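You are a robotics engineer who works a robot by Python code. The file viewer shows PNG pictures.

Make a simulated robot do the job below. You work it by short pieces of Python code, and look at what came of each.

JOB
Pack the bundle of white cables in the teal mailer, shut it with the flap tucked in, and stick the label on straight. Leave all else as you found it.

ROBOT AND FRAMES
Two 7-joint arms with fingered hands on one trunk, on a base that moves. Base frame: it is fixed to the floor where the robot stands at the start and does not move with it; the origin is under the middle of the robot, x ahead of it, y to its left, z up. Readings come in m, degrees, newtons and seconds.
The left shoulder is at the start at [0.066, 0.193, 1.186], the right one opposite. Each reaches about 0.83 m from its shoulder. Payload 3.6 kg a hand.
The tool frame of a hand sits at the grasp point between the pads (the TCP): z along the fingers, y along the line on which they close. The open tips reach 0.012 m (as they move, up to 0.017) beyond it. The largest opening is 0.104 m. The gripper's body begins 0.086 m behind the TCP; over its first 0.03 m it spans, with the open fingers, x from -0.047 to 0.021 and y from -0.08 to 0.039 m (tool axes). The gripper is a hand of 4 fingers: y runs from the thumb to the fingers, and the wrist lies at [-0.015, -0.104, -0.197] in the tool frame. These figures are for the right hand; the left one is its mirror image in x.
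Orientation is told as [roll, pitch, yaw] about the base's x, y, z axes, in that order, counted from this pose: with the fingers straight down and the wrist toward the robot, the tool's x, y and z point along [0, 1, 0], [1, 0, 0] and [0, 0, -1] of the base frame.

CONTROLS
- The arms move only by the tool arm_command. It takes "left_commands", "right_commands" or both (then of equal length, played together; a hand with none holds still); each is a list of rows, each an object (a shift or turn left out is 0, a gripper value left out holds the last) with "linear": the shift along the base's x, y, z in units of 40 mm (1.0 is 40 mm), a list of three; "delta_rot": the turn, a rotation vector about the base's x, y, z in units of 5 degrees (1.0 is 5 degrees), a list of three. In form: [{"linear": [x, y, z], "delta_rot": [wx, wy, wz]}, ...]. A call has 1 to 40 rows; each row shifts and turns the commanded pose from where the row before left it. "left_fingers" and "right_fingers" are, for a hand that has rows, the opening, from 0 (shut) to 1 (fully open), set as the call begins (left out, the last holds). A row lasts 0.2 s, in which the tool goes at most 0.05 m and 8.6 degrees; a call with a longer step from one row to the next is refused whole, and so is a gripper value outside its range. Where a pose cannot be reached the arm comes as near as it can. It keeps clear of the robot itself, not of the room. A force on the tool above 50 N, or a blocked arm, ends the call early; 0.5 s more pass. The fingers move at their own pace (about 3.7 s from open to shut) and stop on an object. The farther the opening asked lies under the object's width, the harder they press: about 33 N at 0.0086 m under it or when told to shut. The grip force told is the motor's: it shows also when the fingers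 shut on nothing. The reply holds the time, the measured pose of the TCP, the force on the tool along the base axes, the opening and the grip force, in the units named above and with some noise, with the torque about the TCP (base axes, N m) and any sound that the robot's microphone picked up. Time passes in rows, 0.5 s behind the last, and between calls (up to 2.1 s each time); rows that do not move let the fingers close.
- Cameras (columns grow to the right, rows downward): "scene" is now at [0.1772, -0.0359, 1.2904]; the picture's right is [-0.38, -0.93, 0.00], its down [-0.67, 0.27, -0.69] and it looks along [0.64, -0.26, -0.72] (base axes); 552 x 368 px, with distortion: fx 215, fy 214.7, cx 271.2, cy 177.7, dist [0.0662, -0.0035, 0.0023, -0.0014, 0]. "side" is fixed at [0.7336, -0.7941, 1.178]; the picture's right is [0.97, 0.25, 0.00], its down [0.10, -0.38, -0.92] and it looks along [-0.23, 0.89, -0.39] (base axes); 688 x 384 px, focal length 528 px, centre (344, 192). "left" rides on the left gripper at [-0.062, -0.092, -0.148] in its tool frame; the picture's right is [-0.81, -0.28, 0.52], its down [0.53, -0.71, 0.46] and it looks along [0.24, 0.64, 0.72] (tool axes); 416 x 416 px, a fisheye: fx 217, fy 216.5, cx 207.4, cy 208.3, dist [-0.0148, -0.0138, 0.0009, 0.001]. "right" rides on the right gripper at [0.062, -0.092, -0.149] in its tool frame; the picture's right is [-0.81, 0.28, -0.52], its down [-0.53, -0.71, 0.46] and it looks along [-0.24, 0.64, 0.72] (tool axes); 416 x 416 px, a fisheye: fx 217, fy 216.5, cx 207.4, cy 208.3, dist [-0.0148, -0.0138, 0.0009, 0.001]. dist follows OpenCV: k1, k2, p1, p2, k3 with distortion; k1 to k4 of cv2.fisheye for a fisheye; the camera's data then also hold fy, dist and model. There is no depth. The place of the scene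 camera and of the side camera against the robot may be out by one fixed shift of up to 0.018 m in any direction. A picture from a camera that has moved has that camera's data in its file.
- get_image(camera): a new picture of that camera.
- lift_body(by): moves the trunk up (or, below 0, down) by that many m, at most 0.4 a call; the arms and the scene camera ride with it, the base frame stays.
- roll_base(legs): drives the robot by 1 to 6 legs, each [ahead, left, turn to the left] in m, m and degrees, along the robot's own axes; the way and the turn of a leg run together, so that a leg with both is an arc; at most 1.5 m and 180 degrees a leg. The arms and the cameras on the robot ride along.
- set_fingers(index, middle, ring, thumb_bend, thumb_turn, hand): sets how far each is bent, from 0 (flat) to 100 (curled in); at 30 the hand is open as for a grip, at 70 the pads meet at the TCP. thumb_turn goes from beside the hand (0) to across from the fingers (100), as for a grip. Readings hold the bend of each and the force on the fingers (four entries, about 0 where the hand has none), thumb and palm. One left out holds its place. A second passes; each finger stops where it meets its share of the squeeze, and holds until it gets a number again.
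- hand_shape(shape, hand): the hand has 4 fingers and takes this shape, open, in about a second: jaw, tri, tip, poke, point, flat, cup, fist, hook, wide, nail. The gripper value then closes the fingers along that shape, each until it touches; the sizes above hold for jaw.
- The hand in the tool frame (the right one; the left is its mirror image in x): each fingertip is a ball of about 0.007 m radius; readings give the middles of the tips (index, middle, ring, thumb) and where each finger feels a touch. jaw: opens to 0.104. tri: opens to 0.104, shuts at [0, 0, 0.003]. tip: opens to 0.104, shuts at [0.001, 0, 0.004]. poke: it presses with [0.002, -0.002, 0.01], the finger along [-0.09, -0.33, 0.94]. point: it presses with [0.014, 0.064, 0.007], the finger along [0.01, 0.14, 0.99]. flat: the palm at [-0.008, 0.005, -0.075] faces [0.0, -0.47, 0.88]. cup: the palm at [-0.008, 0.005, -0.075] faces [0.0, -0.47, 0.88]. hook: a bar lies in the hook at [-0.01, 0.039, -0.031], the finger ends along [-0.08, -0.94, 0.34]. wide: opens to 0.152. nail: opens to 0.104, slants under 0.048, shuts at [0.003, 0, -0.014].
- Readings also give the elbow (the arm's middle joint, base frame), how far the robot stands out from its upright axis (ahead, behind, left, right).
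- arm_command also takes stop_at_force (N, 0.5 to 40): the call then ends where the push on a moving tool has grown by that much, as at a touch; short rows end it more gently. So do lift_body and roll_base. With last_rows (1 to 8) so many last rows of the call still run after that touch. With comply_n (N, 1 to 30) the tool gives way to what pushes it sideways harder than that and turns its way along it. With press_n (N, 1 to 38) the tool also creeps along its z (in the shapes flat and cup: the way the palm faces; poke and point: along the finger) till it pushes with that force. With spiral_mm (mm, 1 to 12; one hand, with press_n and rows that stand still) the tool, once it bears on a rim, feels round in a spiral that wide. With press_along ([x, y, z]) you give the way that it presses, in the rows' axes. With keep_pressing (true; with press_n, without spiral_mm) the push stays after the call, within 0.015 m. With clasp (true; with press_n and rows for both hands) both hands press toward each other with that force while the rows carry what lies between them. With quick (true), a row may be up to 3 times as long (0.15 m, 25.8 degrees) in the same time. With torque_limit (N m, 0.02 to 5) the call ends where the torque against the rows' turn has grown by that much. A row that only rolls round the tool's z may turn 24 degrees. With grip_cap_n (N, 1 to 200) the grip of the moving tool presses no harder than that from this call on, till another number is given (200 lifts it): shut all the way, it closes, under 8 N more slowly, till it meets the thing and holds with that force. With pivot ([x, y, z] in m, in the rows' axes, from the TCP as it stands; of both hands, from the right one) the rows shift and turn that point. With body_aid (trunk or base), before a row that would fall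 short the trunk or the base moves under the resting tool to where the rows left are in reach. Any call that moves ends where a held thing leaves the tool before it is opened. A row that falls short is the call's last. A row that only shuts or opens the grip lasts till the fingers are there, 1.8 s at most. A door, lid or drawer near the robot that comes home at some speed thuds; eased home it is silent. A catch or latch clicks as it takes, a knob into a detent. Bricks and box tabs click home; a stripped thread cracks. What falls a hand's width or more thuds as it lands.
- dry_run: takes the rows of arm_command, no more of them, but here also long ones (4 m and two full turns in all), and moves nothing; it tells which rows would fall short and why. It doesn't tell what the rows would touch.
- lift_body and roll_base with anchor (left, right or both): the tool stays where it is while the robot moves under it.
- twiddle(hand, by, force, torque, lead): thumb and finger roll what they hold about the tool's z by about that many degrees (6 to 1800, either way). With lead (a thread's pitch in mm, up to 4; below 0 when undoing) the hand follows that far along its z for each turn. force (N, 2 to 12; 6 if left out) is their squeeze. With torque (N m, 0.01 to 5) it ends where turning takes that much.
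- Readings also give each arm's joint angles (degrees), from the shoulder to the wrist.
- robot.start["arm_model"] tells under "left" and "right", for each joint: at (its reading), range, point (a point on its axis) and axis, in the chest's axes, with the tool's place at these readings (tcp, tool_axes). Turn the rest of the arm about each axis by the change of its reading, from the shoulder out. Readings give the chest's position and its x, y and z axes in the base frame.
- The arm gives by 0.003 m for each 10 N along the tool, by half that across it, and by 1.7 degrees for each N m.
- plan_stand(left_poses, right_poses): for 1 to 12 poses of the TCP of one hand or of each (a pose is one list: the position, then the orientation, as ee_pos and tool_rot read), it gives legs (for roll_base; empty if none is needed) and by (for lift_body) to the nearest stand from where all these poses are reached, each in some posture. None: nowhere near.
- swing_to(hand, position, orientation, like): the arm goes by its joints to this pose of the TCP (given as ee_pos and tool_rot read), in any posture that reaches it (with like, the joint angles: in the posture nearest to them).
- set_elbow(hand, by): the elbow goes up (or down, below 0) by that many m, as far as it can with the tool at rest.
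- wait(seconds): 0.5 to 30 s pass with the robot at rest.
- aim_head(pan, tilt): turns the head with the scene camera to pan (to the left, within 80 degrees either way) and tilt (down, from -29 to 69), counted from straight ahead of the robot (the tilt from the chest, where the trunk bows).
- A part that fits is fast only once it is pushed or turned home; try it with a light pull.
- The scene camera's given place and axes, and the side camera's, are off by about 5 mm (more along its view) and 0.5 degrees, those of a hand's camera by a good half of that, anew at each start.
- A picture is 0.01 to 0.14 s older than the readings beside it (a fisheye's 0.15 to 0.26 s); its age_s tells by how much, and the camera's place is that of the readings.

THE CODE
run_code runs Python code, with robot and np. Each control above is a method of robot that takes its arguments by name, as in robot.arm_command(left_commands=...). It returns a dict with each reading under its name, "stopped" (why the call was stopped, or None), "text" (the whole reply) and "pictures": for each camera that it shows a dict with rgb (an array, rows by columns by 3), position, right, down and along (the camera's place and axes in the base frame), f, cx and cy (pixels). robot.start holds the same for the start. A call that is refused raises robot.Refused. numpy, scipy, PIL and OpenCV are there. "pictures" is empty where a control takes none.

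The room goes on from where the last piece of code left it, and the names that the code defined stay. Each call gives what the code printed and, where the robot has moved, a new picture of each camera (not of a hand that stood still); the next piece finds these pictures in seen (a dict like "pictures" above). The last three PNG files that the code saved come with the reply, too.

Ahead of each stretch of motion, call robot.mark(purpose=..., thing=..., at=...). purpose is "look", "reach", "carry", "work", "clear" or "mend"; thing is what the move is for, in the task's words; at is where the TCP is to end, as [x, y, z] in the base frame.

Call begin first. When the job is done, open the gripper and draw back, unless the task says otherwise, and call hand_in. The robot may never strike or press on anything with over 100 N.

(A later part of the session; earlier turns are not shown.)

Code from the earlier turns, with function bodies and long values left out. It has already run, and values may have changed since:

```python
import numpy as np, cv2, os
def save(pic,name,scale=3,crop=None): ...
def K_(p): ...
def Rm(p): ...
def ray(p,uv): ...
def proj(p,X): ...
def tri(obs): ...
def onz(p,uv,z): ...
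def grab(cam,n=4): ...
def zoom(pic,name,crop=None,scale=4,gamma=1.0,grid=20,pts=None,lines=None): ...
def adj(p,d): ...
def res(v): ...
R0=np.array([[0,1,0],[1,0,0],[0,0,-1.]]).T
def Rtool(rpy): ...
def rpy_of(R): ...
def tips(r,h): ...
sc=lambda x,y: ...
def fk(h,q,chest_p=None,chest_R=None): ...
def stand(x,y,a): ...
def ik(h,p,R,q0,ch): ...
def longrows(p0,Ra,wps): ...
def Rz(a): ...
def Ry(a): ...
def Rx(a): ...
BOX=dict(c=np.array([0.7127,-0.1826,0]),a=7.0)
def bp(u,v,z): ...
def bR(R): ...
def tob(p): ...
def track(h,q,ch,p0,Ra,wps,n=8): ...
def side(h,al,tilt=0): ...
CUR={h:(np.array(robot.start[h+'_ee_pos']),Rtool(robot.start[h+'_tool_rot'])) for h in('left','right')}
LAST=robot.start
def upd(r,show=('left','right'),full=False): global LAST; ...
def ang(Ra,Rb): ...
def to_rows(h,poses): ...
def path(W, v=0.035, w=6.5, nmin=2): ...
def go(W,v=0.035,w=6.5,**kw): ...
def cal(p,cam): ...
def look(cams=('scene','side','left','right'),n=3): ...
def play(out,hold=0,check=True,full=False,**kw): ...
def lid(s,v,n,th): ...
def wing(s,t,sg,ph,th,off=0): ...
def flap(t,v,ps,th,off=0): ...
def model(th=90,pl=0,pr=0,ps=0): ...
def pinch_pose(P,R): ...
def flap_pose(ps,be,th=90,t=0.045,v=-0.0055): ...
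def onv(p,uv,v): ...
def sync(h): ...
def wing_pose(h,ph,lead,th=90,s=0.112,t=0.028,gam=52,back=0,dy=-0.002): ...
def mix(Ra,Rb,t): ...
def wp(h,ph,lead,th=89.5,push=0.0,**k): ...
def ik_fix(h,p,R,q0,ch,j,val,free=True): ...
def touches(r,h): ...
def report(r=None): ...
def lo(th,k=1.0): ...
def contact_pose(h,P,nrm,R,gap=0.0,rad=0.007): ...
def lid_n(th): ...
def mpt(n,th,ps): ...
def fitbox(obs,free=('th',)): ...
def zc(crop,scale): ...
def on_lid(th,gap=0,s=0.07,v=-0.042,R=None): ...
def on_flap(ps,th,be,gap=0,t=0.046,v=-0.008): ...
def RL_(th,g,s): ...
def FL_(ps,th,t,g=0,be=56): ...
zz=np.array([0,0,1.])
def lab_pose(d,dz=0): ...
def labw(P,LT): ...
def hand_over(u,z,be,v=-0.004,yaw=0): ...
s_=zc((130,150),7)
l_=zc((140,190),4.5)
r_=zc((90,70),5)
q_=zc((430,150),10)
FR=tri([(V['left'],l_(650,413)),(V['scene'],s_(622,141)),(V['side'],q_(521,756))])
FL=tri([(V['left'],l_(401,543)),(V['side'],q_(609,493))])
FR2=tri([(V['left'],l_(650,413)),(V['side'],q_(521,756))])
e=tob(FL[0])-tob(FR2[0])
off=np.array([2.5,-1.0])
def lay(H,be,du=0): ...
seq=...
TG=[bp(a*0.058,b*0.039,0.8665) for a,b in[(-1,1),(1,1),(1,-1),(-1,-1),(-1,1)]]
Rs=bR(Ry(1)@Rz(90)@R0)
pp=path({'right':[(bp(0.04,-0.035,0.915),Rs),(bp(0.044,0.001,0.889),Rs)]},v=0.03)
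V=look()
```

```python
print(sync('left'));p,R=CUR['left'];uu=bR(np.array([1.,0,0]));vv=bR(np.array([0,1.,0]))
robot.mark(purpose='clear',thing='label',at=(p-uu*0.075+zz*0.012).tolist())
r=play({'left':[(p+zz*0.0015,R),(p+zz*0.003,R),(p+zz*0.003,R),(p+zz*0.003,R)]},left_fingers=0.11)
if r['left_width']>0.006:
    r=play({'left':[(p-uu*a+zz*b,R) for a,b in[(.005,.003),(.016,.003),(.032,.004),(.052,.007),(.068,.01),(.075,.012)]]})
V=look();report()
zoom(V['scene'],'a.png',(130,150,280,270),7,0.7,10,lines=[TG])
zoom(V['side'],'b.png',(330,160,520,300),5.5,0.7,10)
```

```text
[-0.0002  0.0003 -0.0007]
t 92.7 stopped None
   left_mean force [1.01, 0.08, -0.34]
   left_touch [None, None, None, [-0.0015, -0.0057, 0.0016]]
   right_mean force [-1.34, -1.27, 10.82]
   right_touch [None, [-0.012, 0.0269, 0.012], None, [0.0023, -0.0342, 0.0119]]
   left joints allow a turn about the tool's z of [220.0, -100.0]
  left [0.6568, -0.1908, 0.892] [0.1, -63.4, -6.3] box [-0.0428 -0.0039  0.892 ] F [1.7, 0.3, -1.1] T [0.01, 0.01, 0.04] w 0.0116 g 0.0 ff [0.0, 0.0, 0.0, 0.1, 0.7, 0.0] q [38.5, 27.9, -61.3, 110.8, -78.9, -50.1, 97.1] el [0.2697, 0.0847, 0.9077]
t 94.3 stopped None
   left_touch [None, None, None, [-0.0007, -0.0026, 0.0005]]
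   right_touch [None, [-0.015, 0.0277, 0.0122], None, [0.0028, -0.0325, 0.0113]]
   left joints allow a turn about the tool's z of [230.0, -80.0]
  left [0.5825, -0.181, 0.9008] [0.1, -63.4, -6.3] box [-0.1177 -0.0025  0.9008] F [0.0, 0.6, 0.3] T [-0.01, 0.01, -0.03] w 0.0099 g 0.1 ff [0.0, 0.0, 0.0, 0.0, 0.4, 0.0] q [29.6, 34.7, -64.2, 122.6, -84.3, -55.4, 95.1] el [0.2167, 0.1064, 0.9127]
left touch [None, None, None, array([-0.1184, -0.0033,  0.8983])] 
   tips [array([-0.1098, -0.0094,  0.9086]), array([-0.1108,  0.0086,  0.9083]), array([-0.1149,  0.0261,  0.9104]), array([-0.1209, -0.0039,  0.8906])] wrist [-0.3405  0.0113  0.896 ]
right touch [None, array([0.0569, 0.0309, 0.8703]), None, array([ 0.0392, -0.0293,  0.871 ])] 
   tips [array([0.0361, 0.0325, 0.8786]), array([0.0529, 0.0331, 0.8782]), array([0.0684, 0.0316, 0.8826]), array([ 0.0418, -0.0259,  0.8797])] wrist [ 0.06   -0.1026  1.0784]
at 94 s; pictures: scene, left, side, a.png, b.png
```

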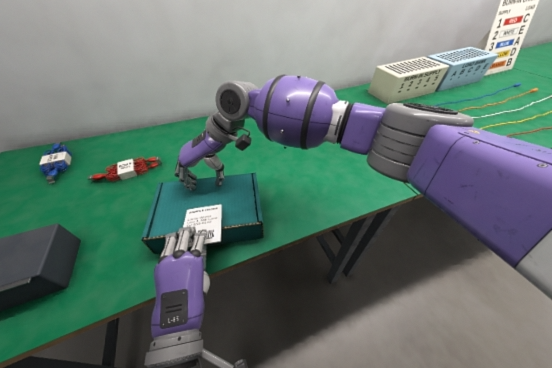

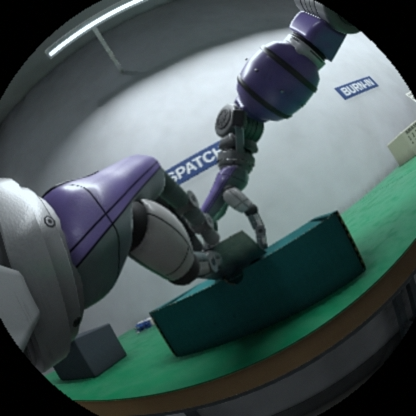

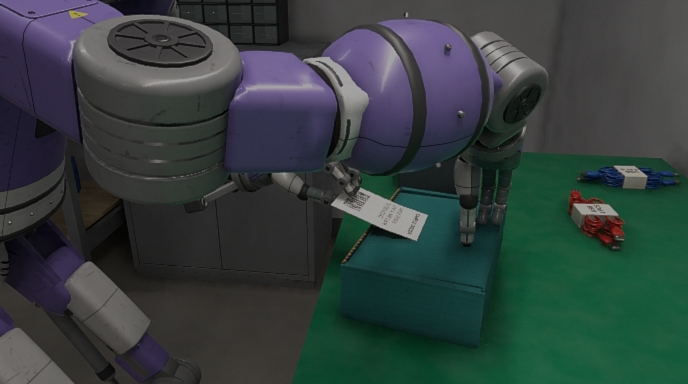

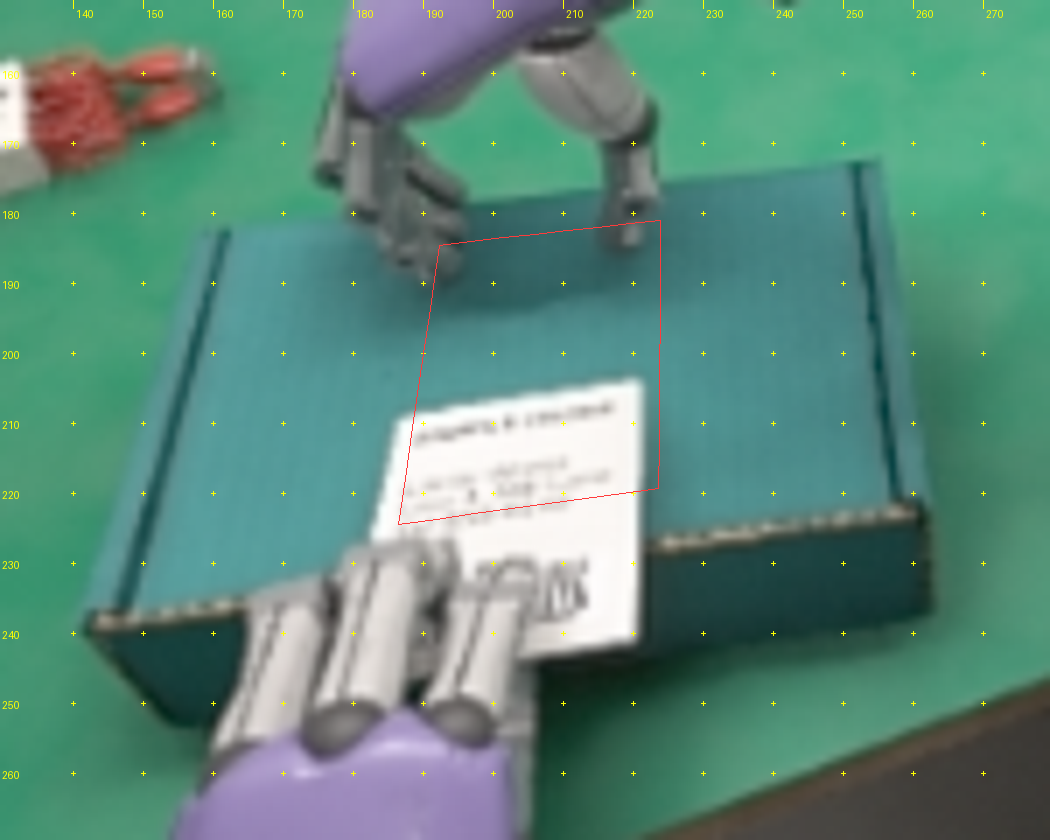

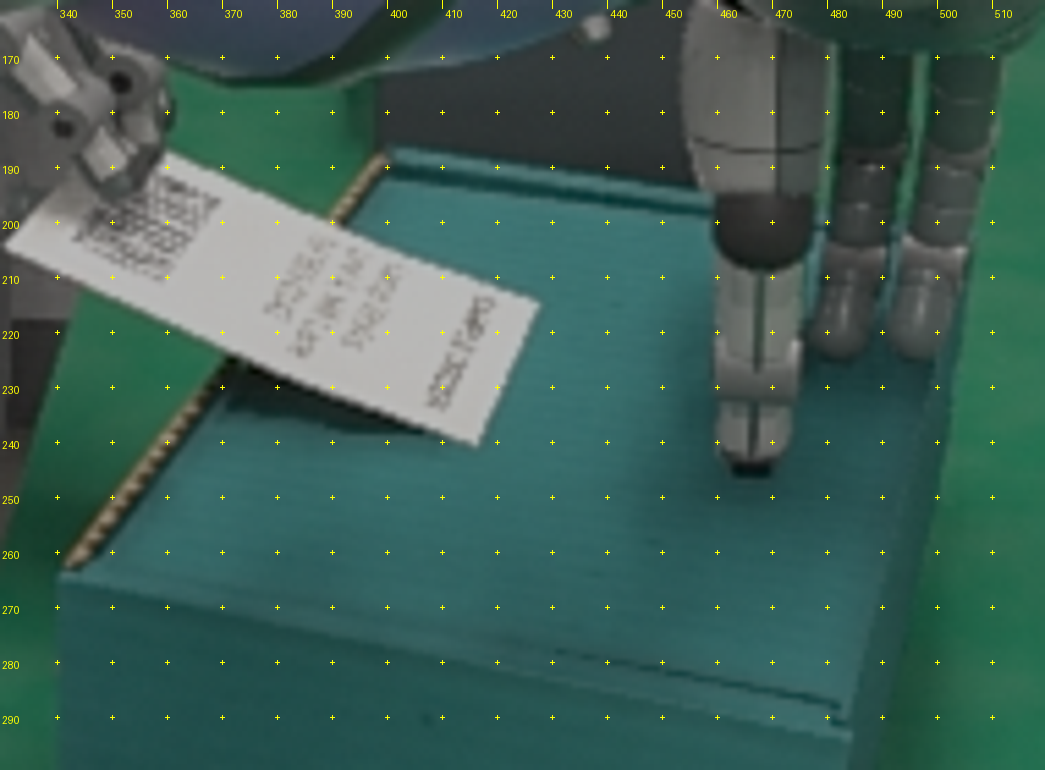

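```python
print(LAST['right_contact_force'],LAST['right_ee_pos'],LAST['right_finger forces'],sync('left'),sync('right'))
robot.mark(purpose='mend',thing='label',at=lay(.016,56)[0].tolist())
pl=CUR['left'];pr=CUR['right']
Rflat=bR(Rz(90)@Ry(-10)@R0)
pp=path({'right':[(pr[0]+zz*0.025-vv*0.005,pr[1]),(bp(0.02,-0.165,0.905),Rflat)]},v=0.04);pp['left']=[pl]*len(pp['right'])
r=play(pp,left_fingers=0.0,grip_cap_n=10)
if r and r['left_gripper_force']>5:
    r=go({'left':[(pl[0]+zz*0.035+uu*0.015,pl[1]),(bp(-0.06,-0.0035,0.953),lay(.08,66)[1]),lay(.082,66)]},v=0.03,hold=1)
    r=upd(robot.hand_shape(shape='flat',hand='right'));print(r['right_fingertips']);report()
V=look()
zoom(V['side'],'b.png',(330,130,520,300),5.5,0.7,10,lines=[TG])
zoom(V['left'],'a.png',(140,190,380,390),4.5,0.5,10)
zoom(V['right'],'c.png',(80,70,290,270),5,0.8,10,lines=[TG])
```

```text
[-2.8, 0.1, 9.3] [0.7419, -0.1935, 0.8825] [0.0, 6.2, 0.0, 0.2, 1.9, 0.0] [ 0.001  -0.0014  0.0003] [ 0.002  -0.0025 -0.0063]
t 96.1 stopped None
   left_touch [[-0.0057, -0.003, 0.0034], [0.012, -0.0012, 0.0033], None, [-0.0009, -0.003, 0.003]]
   left joints allow a turn about the tool's z of [230.0, -80.0]
   right joints allow a turn about the tool's z of [200.0, -130.0]
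  right [0.7026, -0.3564, 0.9069] [-0.1, -9.5, 83.3] box [ 0.0215 -0.1632  0.9069] F [0.5, -0.2, 0.0] T [-0.03, 0.02, -0.01] w 0.0437 g 0.0 ff [0.0, 0.0, 0.1, 0.1, 0.0, 0.0] q [85.8, 56.1, -64.9, 91.8, 109.9, -58.0, -55.4] el [0.4597, -0.6526, 1.0967]
  left [0.5819, -0.1817, 0.9006] [0.0, -63.4, -6.3] box [-0.1182 -0.0033  0.9006] F [-0.5, -0.4, -0.7] T [0.01, 0.02, -0.02] w 0.0 g 9.6 ff [5.0, 1.9, 0.0, 0.0, 6.1, 0.0] q [29.6, 34.8, -64.1, 122.6, -84.3, -55.4, 95.1] el [0.2196, 0.1074, 0.9163]
t 97.7 stopped None
   left_touch [[-0.0057, -0.0034, 0.0036], [0.0109, -0.0007, 0.0026], None, [-0.0016, -0.0027, 0.0024]]
   left joints allow a turn about the tool's z of [240.0, -90.0]
  left [0.6779, -0.1917, 0.9505] [-0.9, -65.9, -6.0] box [-0.0217 -0.0024  0.9505] F [1.0, 0.3, -0.4] T [-0.02, 0.0, 0.01] w 0.0 g 10.3 ff [6.5, 2.5, 0.0, 0.0, 8.2, 0.0] q [43.0, 27.7, -59.1, 116.2, -70.6, -49.4, 89.2] el [0.2895, 0.0852, 0.9168]
t 98.6 stopped None
   left_touch [[-0.0055, -0.0042, 0.003], [0.012, -0.0011, 0.0025], None, [-0.0007, -0.0029, 0.0029]]
  left [0.6781, -0.1914, 0.9505] [-0.8, -65.9, -6.1] box [-0.0216 -0.0021  0.9505] F [-0.8, 0.0, 1.3] T [0.01, -0.03, 0.02] w 0.0 g 10.1 ff [6.5, 2.6, 0.0, 0.0, 8.2, 0.0] q [43.0, 27.8, -59.1, 116.2, -70.6, -49.4, 89.2] el [0.2896, 0.0829, 0.9165]
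  right [0.7027, -0.3562, 0.907] [0.0, -9.4, 83.3] box [ 0.0215 -0.163   0.907 ] F [-0.8, 0.2, -0.3] T [0.0, 0.02, -0.01] w 0.0959 g 0.1 ff [0.0, 0.0, 0.0, 0.1, 0.0, 0.1] q [85.9, 55.9, -65.0, 91.6, 109.9, -58.1, -55.3] el [0.4628, -0.6553, 1.0954]
[[0.0111, 0.093, -0.0205], [-0.0113, 0.1033, -0.0169], [-0.0321, 0.0953, -0.0205], [0.0445, 0.055, -0.0476]]
left touch [array([-0.0206, -0.0076,  0.9455]), array([-0.0197,  0.0099,  0.9484]), None, array([-0.0201, -0.0028,  0.9467])] 
   tips [array([-0.0174, -0.0097,  0.9503]), array([-0.0169,  0.0078,  0.9542]), array([-0.0215,  0.0258,  0.9496]), array([-0.0227, -0.0024,  0.9418])] wrist [-0.2438  0.0141  0.9359]
right touch [] 
   tips [array([ 0.0108, -0.0746,  0.9424]), array([ 0.0332, -0.0639,  0.9405]), array([ 0.054 , -0.0725,  0.9428]), array([-0.0228, -0.1164,  0.9629])] wrist [ 0.0361 -0.2978  1.0844]
at 99 s; pictures: scene, right, left, side, b.png, a.png, c.png
```

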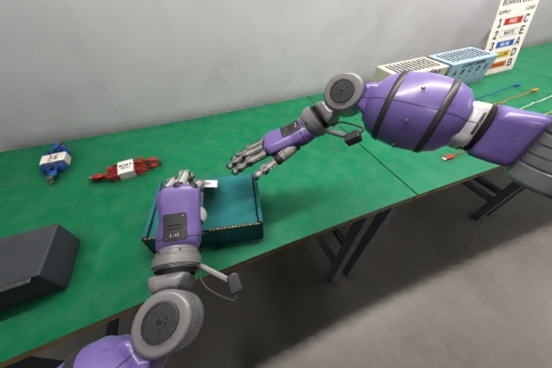

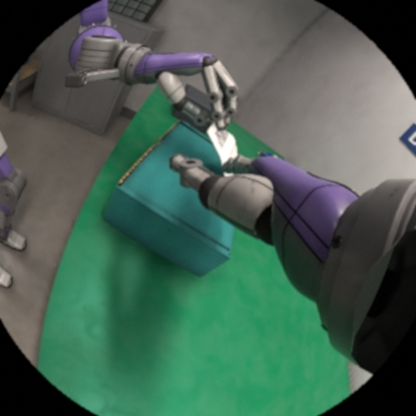

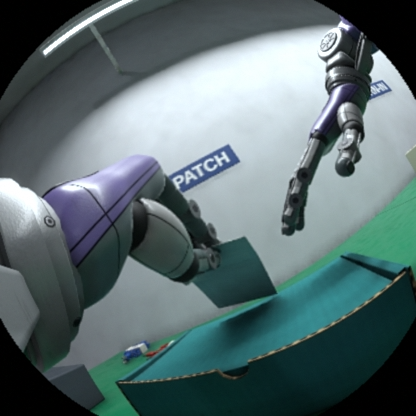

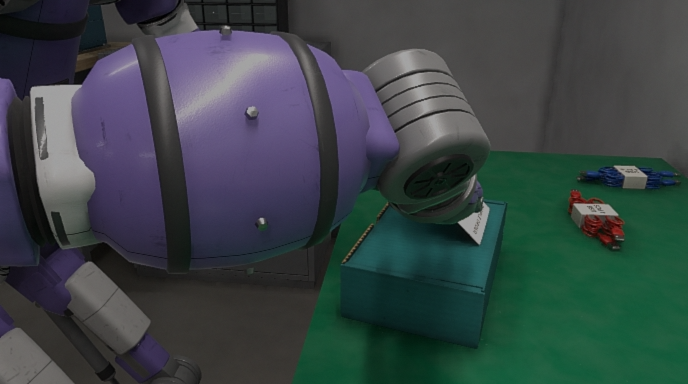

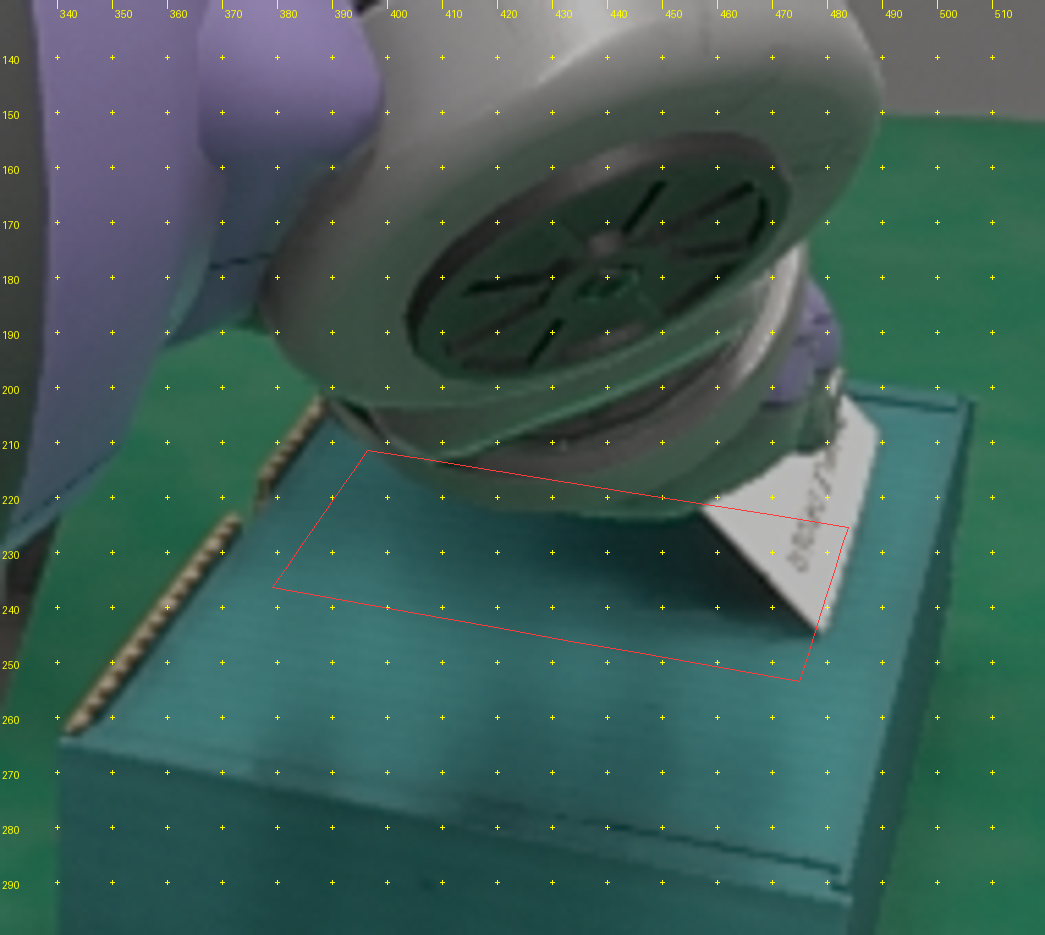

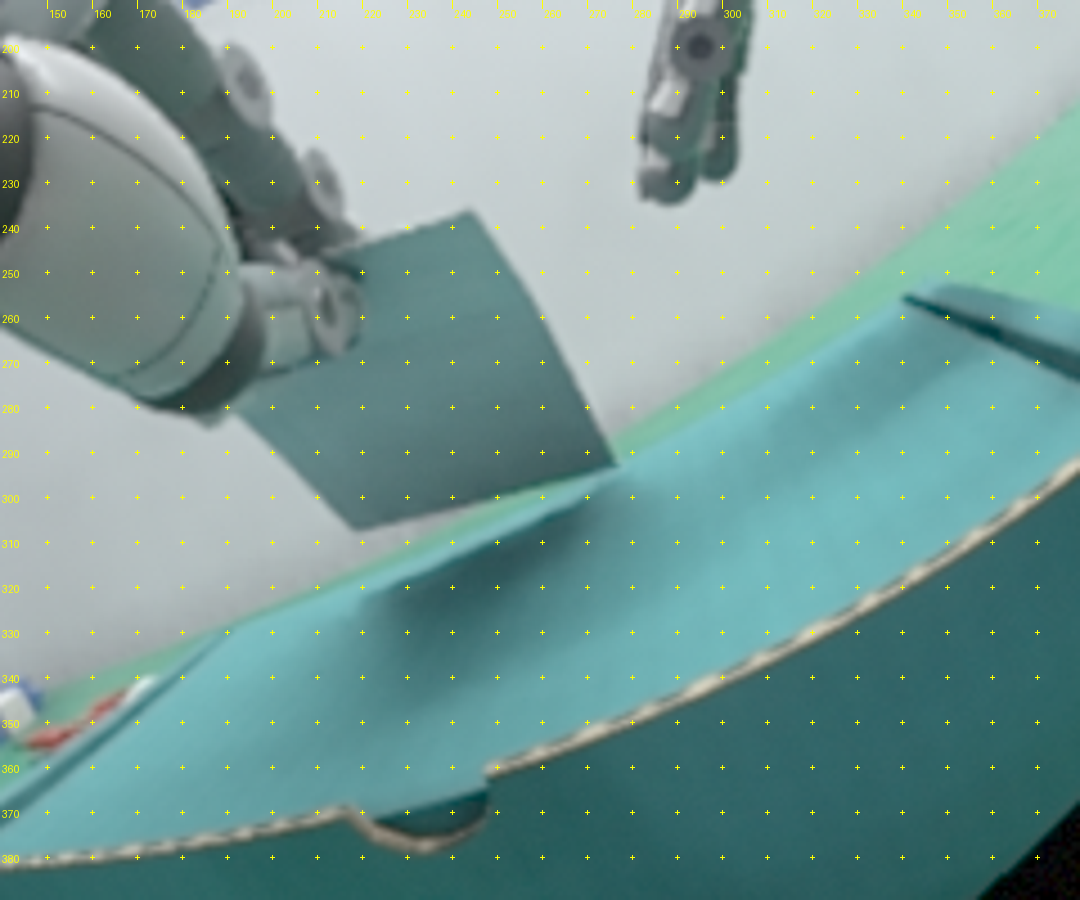

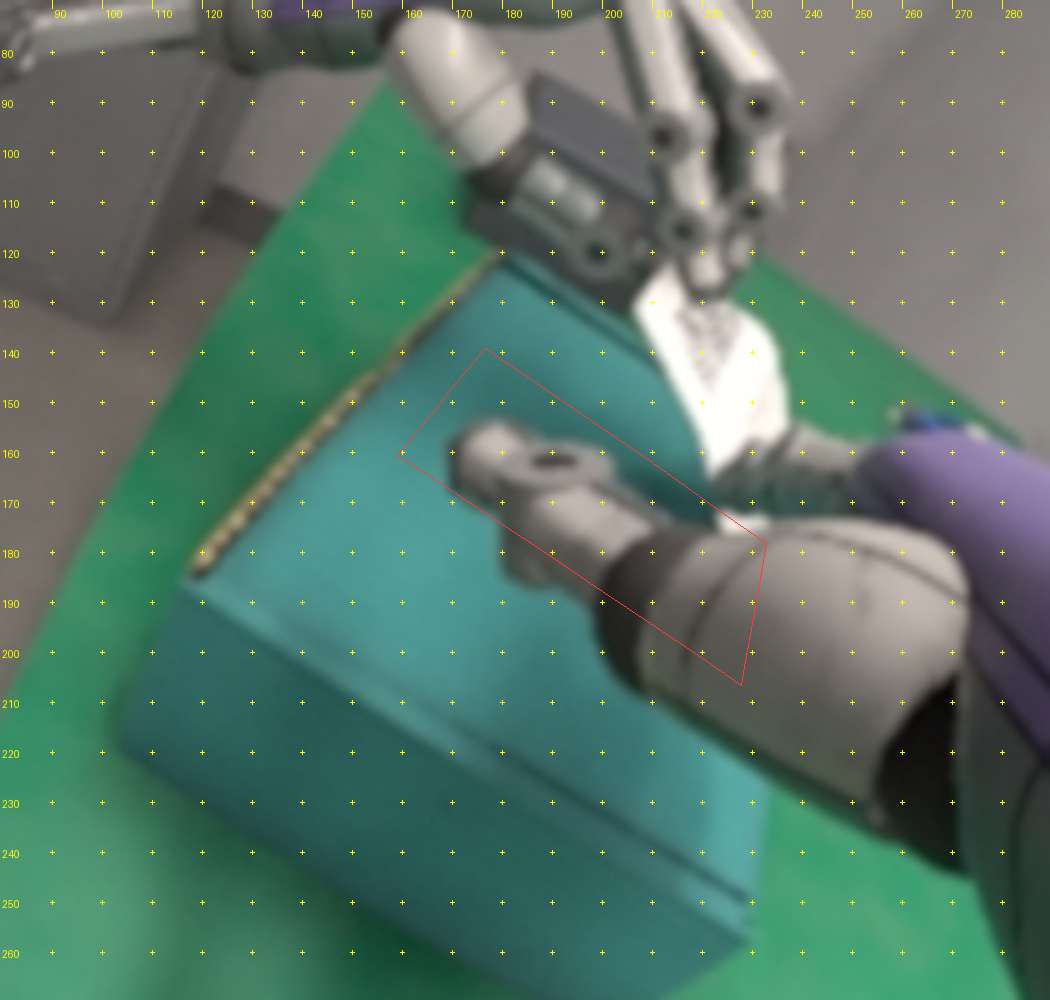

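```python
q_=zc((330,130),5.5);l_=zc((140,190),4.5);r_=zc((80,70),5)
def T2(a,c,b):
    X,e=tri([(V['left'],np.array(a)+off*0.6),(V[c],b)]);print(tob(X),e);return X
cFR=T2(l_(617,466),'side',q_(824,634));cFL=T2(l_(357,531),'side',q_(879,432));cNR=T2(l_(471,210),'right',r_(633,310))
ev=tob(cFL)-tob(cFR);eu=tob(cFR)-tob(cNR);print(np.linalg.norm(ev),np.linalg.norm(eu),np.degrees(np.arccos(ev@eu/np.linalg.norm(ev)/np.linalg.norm(eu))))
print('far edge yaw',np.degrees(np.arctan2(-ev[0],ev[1])),'roll',np.degrees(np.arctan2(ev[2],ev[1])))
Pn=(np.array(LAST['left_ee_pos']),Rtool(LAST['left_tool_rot']))
evn=ev/np.linalg.norm(ev);print('far edge in tool',bR(evn)@Pn[1]);th_=touches(LAST,'left')[3];d=th_-tob(cNR);print('thumb from NR',d@evn,np.linalg.norm(d-(d@evn)*evn))
print(LAST['left_fingertips'],LAST['left_bend'])
zoom(V['left'],'a.png',(165,215,290,320),9,0.5,10)
zoom(V['right'],'c.png',(185,100,255,185),12,1.3,10)
zoom(V['scene'],'b.png',(160,155,240,215),12,0.9,10,lines=[TG])
```

```text
[ 0.0607 -0.0242  0.8722] [array([0.8, 0.5]), array([ 0.3, -1. ])]
[0.0615 0.0496 0.8877] [array([0.4, 0.3]), array([ 0.1, -0.5])]
[-0.0302 -0.0381  0.9415] [array([2.4, 1.8]), array([ 0.9, -1.7])]
0.07542280762358458 0.11519389590271047 89.83859721094538
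far edge yaw -0.6140263810759657 roll 11.903371272515878
far edge in tool [ 0.9773  0.1953 -0.0821]
thumb from NR 0.03575416374149207 0.010001639914844093
[[-0.0076, 0.0015, 0.0039], [0.0099, 0.0053, 0.0027], [0.0279, -0.0007, 0.0002], [-0.0003, -0.0084, 0.0025]] [71.0, 71.0, 72.0, 68.0, 100.0]
at 99 s; pictures: a.png, c.png, b.png
```

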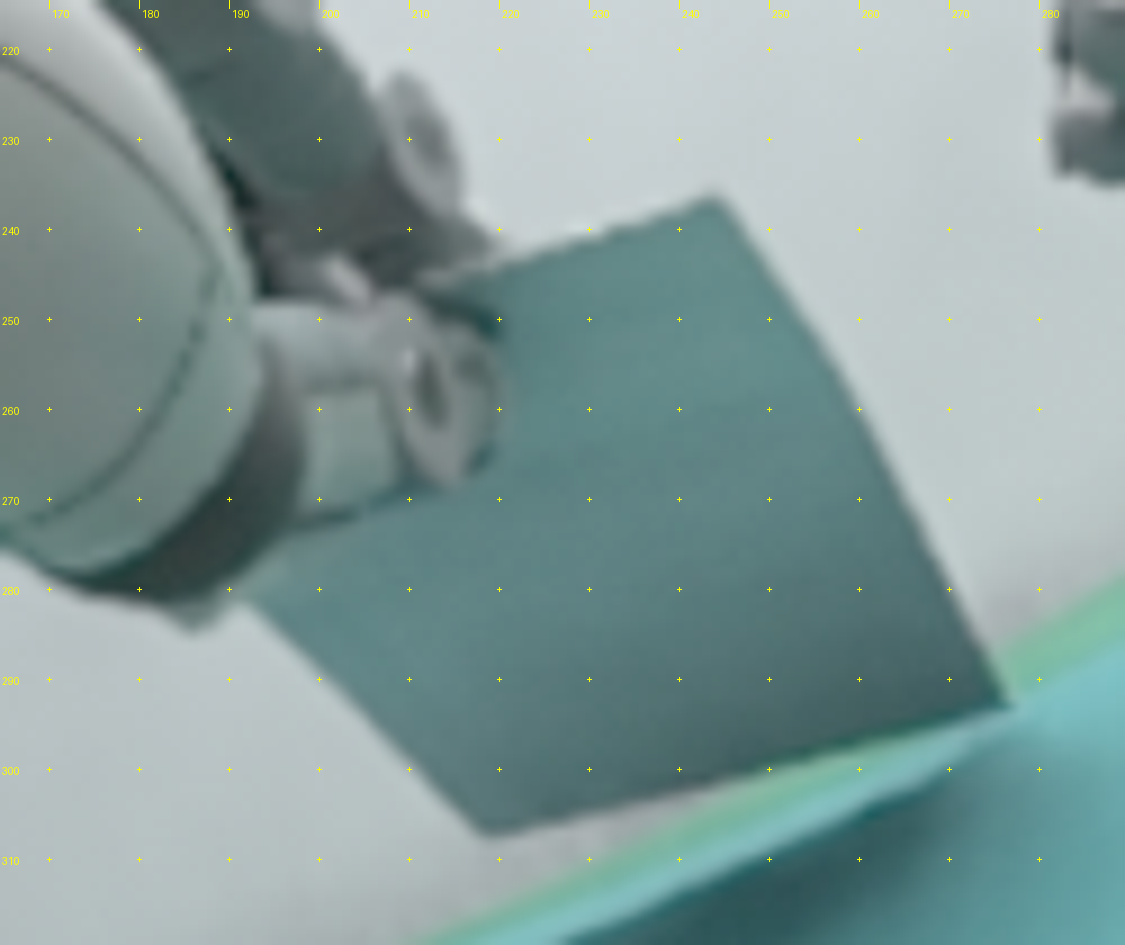

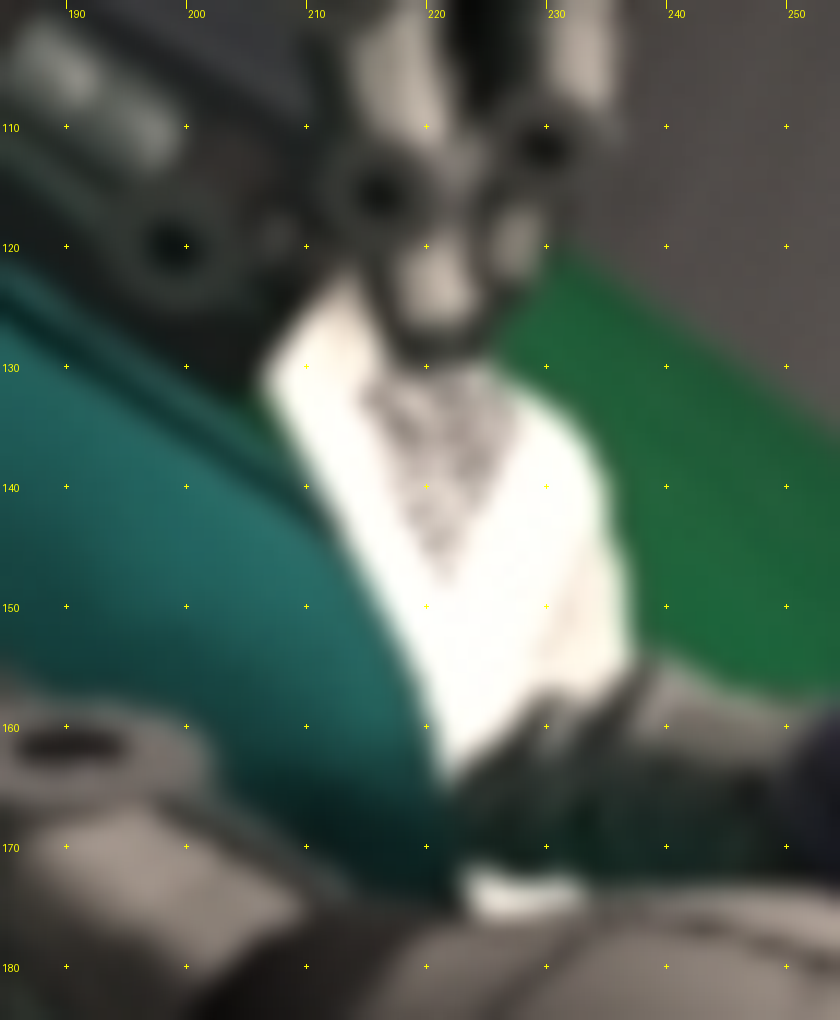

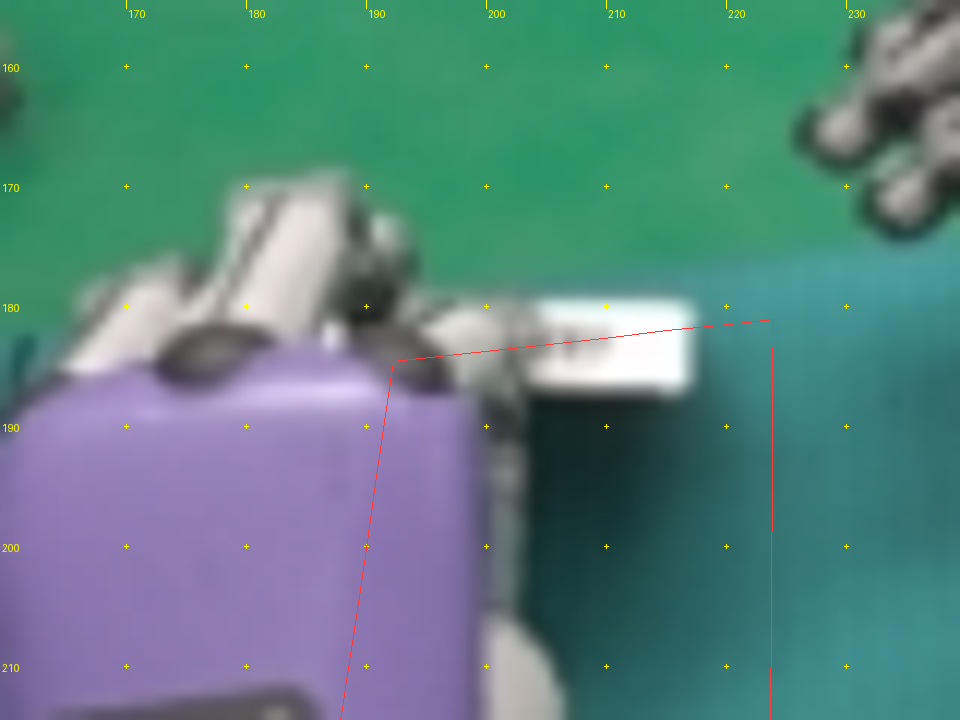

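```python
print(sync('left'))
PT=np.array([-0.0005,-0.003,0.003])
def lay2(u,z,be,roll=-11.5):
    Rr=bR(Rz(0.5)@Rx(roll)@Ry(-be)@R0);return (bp(u,-0.002,z)-Rr@PT,Rr)
robot.mark(purpose='mend',thing='label',at=lay2(-0.0415,0.8835,56)[0].tolist())
seq=[lay2(-.021,.947,66,-5),lay2(-.022,.944,66,-11.5),lay2(-.0225,.938,66),lay2(-.029,.929,65),lay2(-.035,.919,63.5),lay2(-.039,.908,61.5),lay2(-.041,.897,59),lay2(-.0415,.888,57),lay2(-.0415,.8835,56)]
r=play({'left':seq},hold=2);V=look();report()
TG=[bp(a*0.058,b*0.039,0.8665+a*0.0015) for a,b in[(-1,1),(1,1),(1,-1),(-1,-1),(-1,1)]]
zoom(V['scene'],'a.png',(130,150,280,270),7,0.7,10,lines=[TG])
zoom(V['side'],'b.png',(330,160,520,300),5.5,0.7,10,lines=[TG])
zoom(V['right'],'c.png',(100,90,260,240),6,0.8,10,lines=[TG])
```

```text
[-0.0006 -0.0008 -0.0007]
t 101.2 stopped None
   left_mean force [-1.67, -0.51, 2.17]
   left_touch [[-0.0051, -0.0062, 0.0045], [0.0121, -0.0011, 0.0042], [0.0277, -0.0031, 0.0024], [-0.0023, -0.0075, 0.001]]
   right_mean force [0.37, -0.24, 0.12]
   left joints allow a turn about the tool's z of [140.0, -90.0]
  left [0.6573, -0.1876, 0.8892] [-19.3, -54.5, 10.1] box [-0.0427 -0.0006  0.8892] F [-1.2, -0.7, 2.8] T [0.09, -0.06, -0.06] w 0.0 g 9.7 ff [6.7, 1.8, 3.7, 0.0, 10.5, 0.0] q [37.4, 28.4, -58.1, 115.1, -65.0, -49.5, 96.3] el [0.2641, 0.0856, 0.9107]
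left touch [array([-0.0423, -0.0071,  0.8827]), array([-0.0399,  0.0106,  0.8837]), array([-0.0427,  0.0258,  0.88  ]), array([-0.046 , -0.0042,  0.883 ])] 
   tips [array([-0.0406, -0.0071,  0.8884]), array([-0.039 ,  0.0097,  0.888 ]), array([-0.0409,  0.0272,  0.8848]), array([-0.0463, -0.0027,  0.8779])] wrist [-0.2644  0.016   0.9096]
right touch [] 
   tips [array([ 0.0107, -0.0714,  0.9473]), array([ 0.0328, -0.062 ,  0.944 ]), array([ 0.0539, -0.0702,  0.9465]), array([-0.0181, -0.1148,  0.9628])] wrist [ 0.0359 -0.2981  1.0845]
at 101 s; pictures: scene, right, left, side, a.png, b.png, c.png
```

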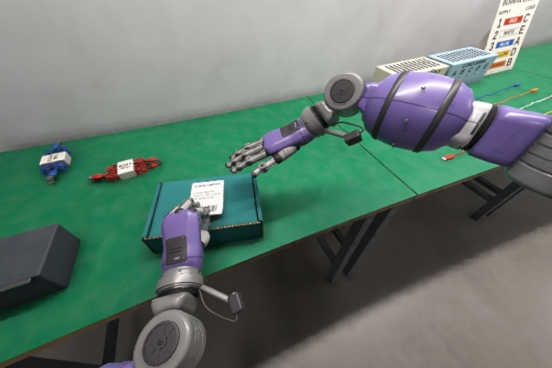

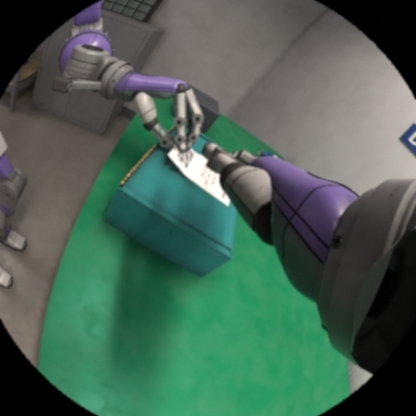

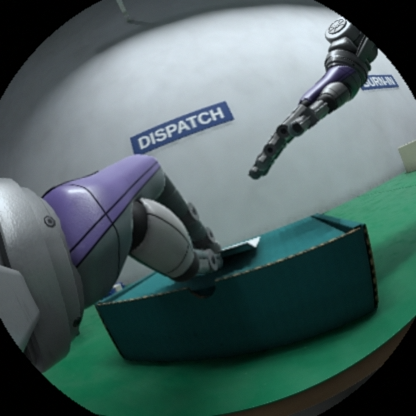

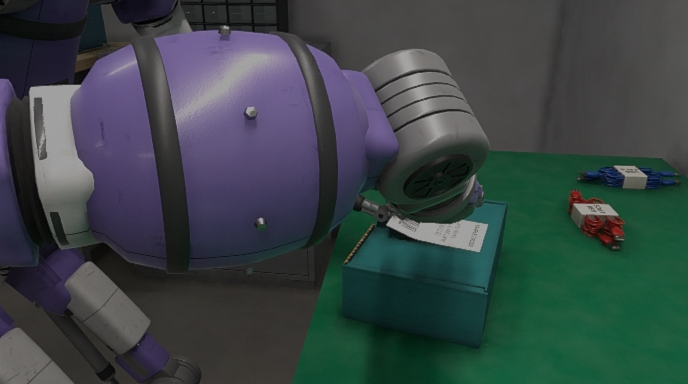

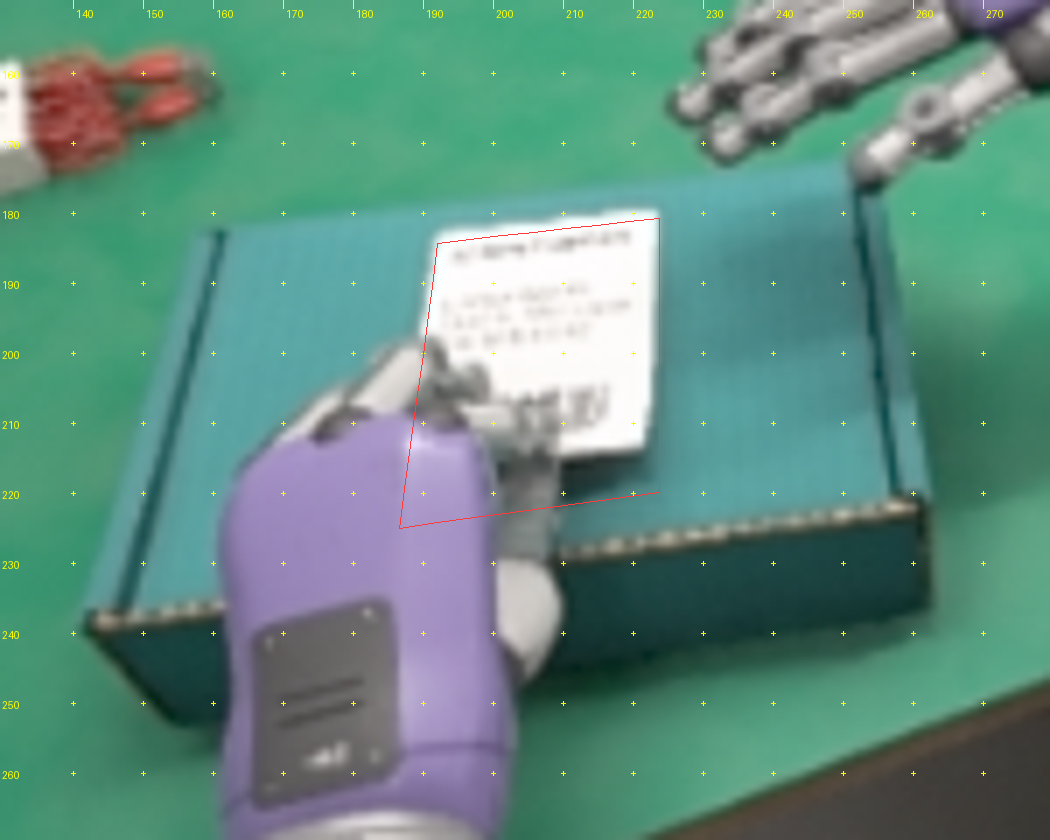

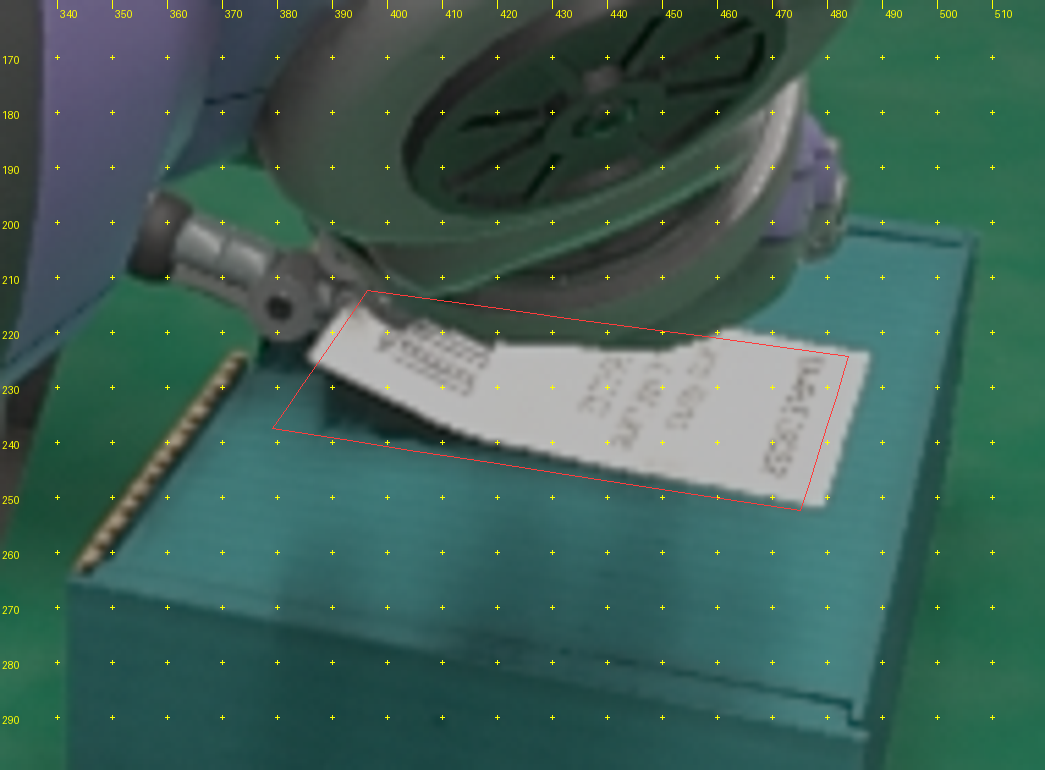

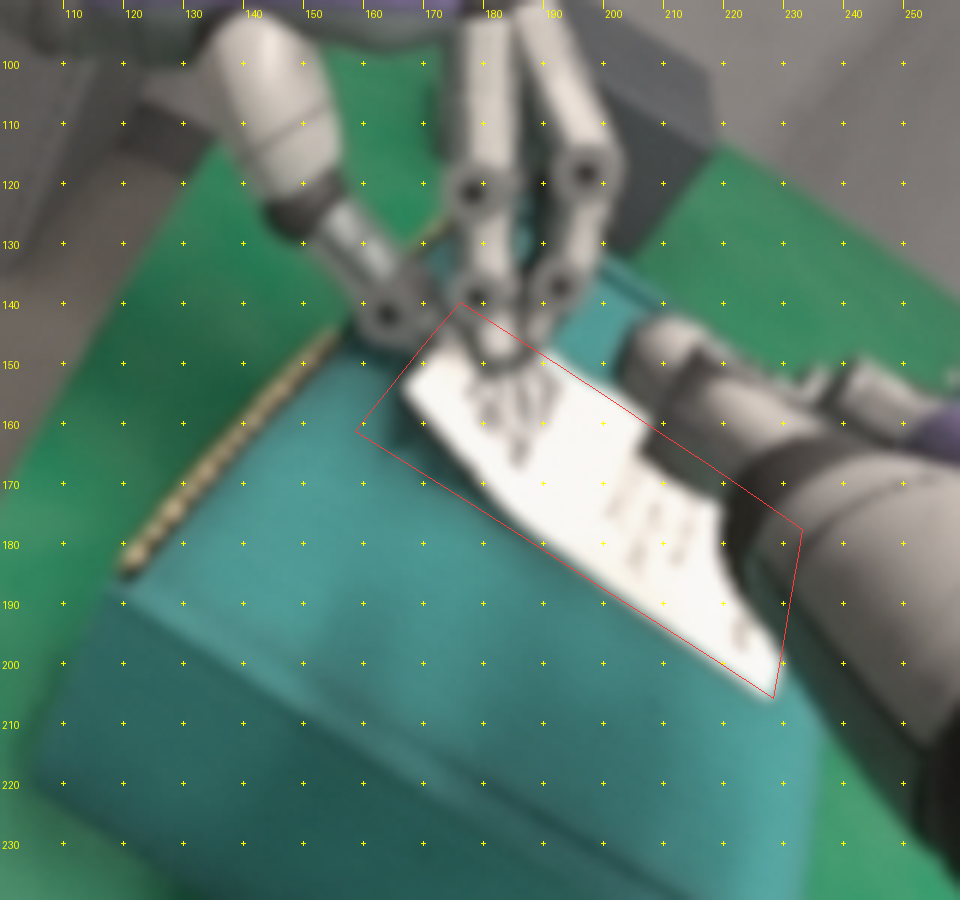

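```python
q_=zc((330,160),5.5)
def hd(pic,A,B,z): d=onz(pic,B,z)-onz(pic,A,z);return round(np.degrees(np.arctan2(d[1],d[0])),2)
print('label far',hd(V['side'],q_(869,353),q_(824,507),.868),'box back',hd(V['side'],q_(980,232),q_(868,738),.8675),'label side',hd(V['side'],q_(510,444),q_(824,507),.868),'box side',hd(V['side'],q_(67,580),q_(868,738),.8675))
print(sync('right'));FT=np.array(LAST['right_fingertips']);print(FT,LAST['right_bend'])
Rflat=bR(Rz(90)@Ry(-13)@R0)
def pad(u,v,z,R=None):
    R=Rflat if R is None else R; return (bp(u,v,z)-R@FT[1],R)
robot.mark(purpose='work',thing='label',at=pad(0.024,0.006,0.87)[0].tolist())
pp=path({'right':[pad(0.026,-0.008,0.915),pad(0.024,0.006,0.886)]},v=0.03)
pp['right']+=[pad(0.024,0.006,z) for z in(0.879,0.874,0.871,0.8695)]
r=play(pp,hold=4);V=look();report()
zoom(V['scene'],'a.png',(130,150,280,270),7,0.7,10,lines=[TG])
zoom(V['left'],'b.png',(160,170,340,310),6,0.5,10)
zoom(V['right'],'c.png',(100,70,290,250),5,0.8,10,lines=[TG])
```

```text
label far -96.31 box back -96.07 label side -9.38 box side -6.07
[-0.0024 -0.0016 -0.0014]
[[ 0.011   0.0971 -0.0247]
 [-0.0111  0.1059 -0.0199]
 [-0.0322  0.0983 -0.0237]
 [ 0.0396  0.0568 -0.0471]] [0.0, 0.0, 0.0, 32.0, 0.0]
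t 104.3 stopped None
   left_mean force [0.07, 0.01, 1.54]
   left_touch [[-0.0039, -0.0059, 0.0039], [0.0125, -0.0019, 0.0053], [0.0263, -0.0032, 0.002], [-0.0015, -0.0062, 0.0018]]
   right_mean force [0.42, -0.56, 4.76]
   right_touch [[0.0123, 0.0953, -0.0196], [-0.0103, 0.1047, -0.0144], None, None]
   right joints allow a turn about the tool's z of [20.0, -130.0]
  right [0.7038, -0.2824, 0.8295] [0.0, -14.3, 83.7] box [ 0.0143 -0.0896  0.8295] F [0.1, 0.5, 5.6] T [0.5, -0.08, -0.02] w 0.0963 g 0.0 ff [1.9, 3.2, 0.3, 0.1, 0.0, 0.0] q [78.3, 44.6, -66.8, 84.0, 107.7, -48.1, -60.9] el [0.4749, -0.6093, 1.044]
left touch [array([-0.0422, -0.0067,  0.8813]), array([-0.039 ,  0.01  ,  0.8806]), array([-0.0426,  0.0236,  0.8788]), array([-0.0441, -0.0042,  0.8818])] 
   tips [array([-0.0412, -0.0064,  0.8859]), array([-0.0385,  0.0088,  0.8863]), array([-0.0408,  0.0254,  0.8832]), array([-0.0458, -0.0036,  0.8762])] wrist [-0.2638  0.0148  0.9087]
right touch [array([ 0.0017, -0.0021,  0.872 ]), array([0.0242, 0.0084, 0.8693]), None, None] 
   tips [array([ 0.0019, -0.0027,  0.8769]), array([0.0251, 0.009 , 0.8749]), array([ 0.0457, -0.0013,  0.8768]), array([-0.0255, -0.0463,  0.8892])] wrist [ 0.0298 -0.2389  0.9947]
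at 104 s; pictures: scene, right, side, a.png, b.png, c.png
```

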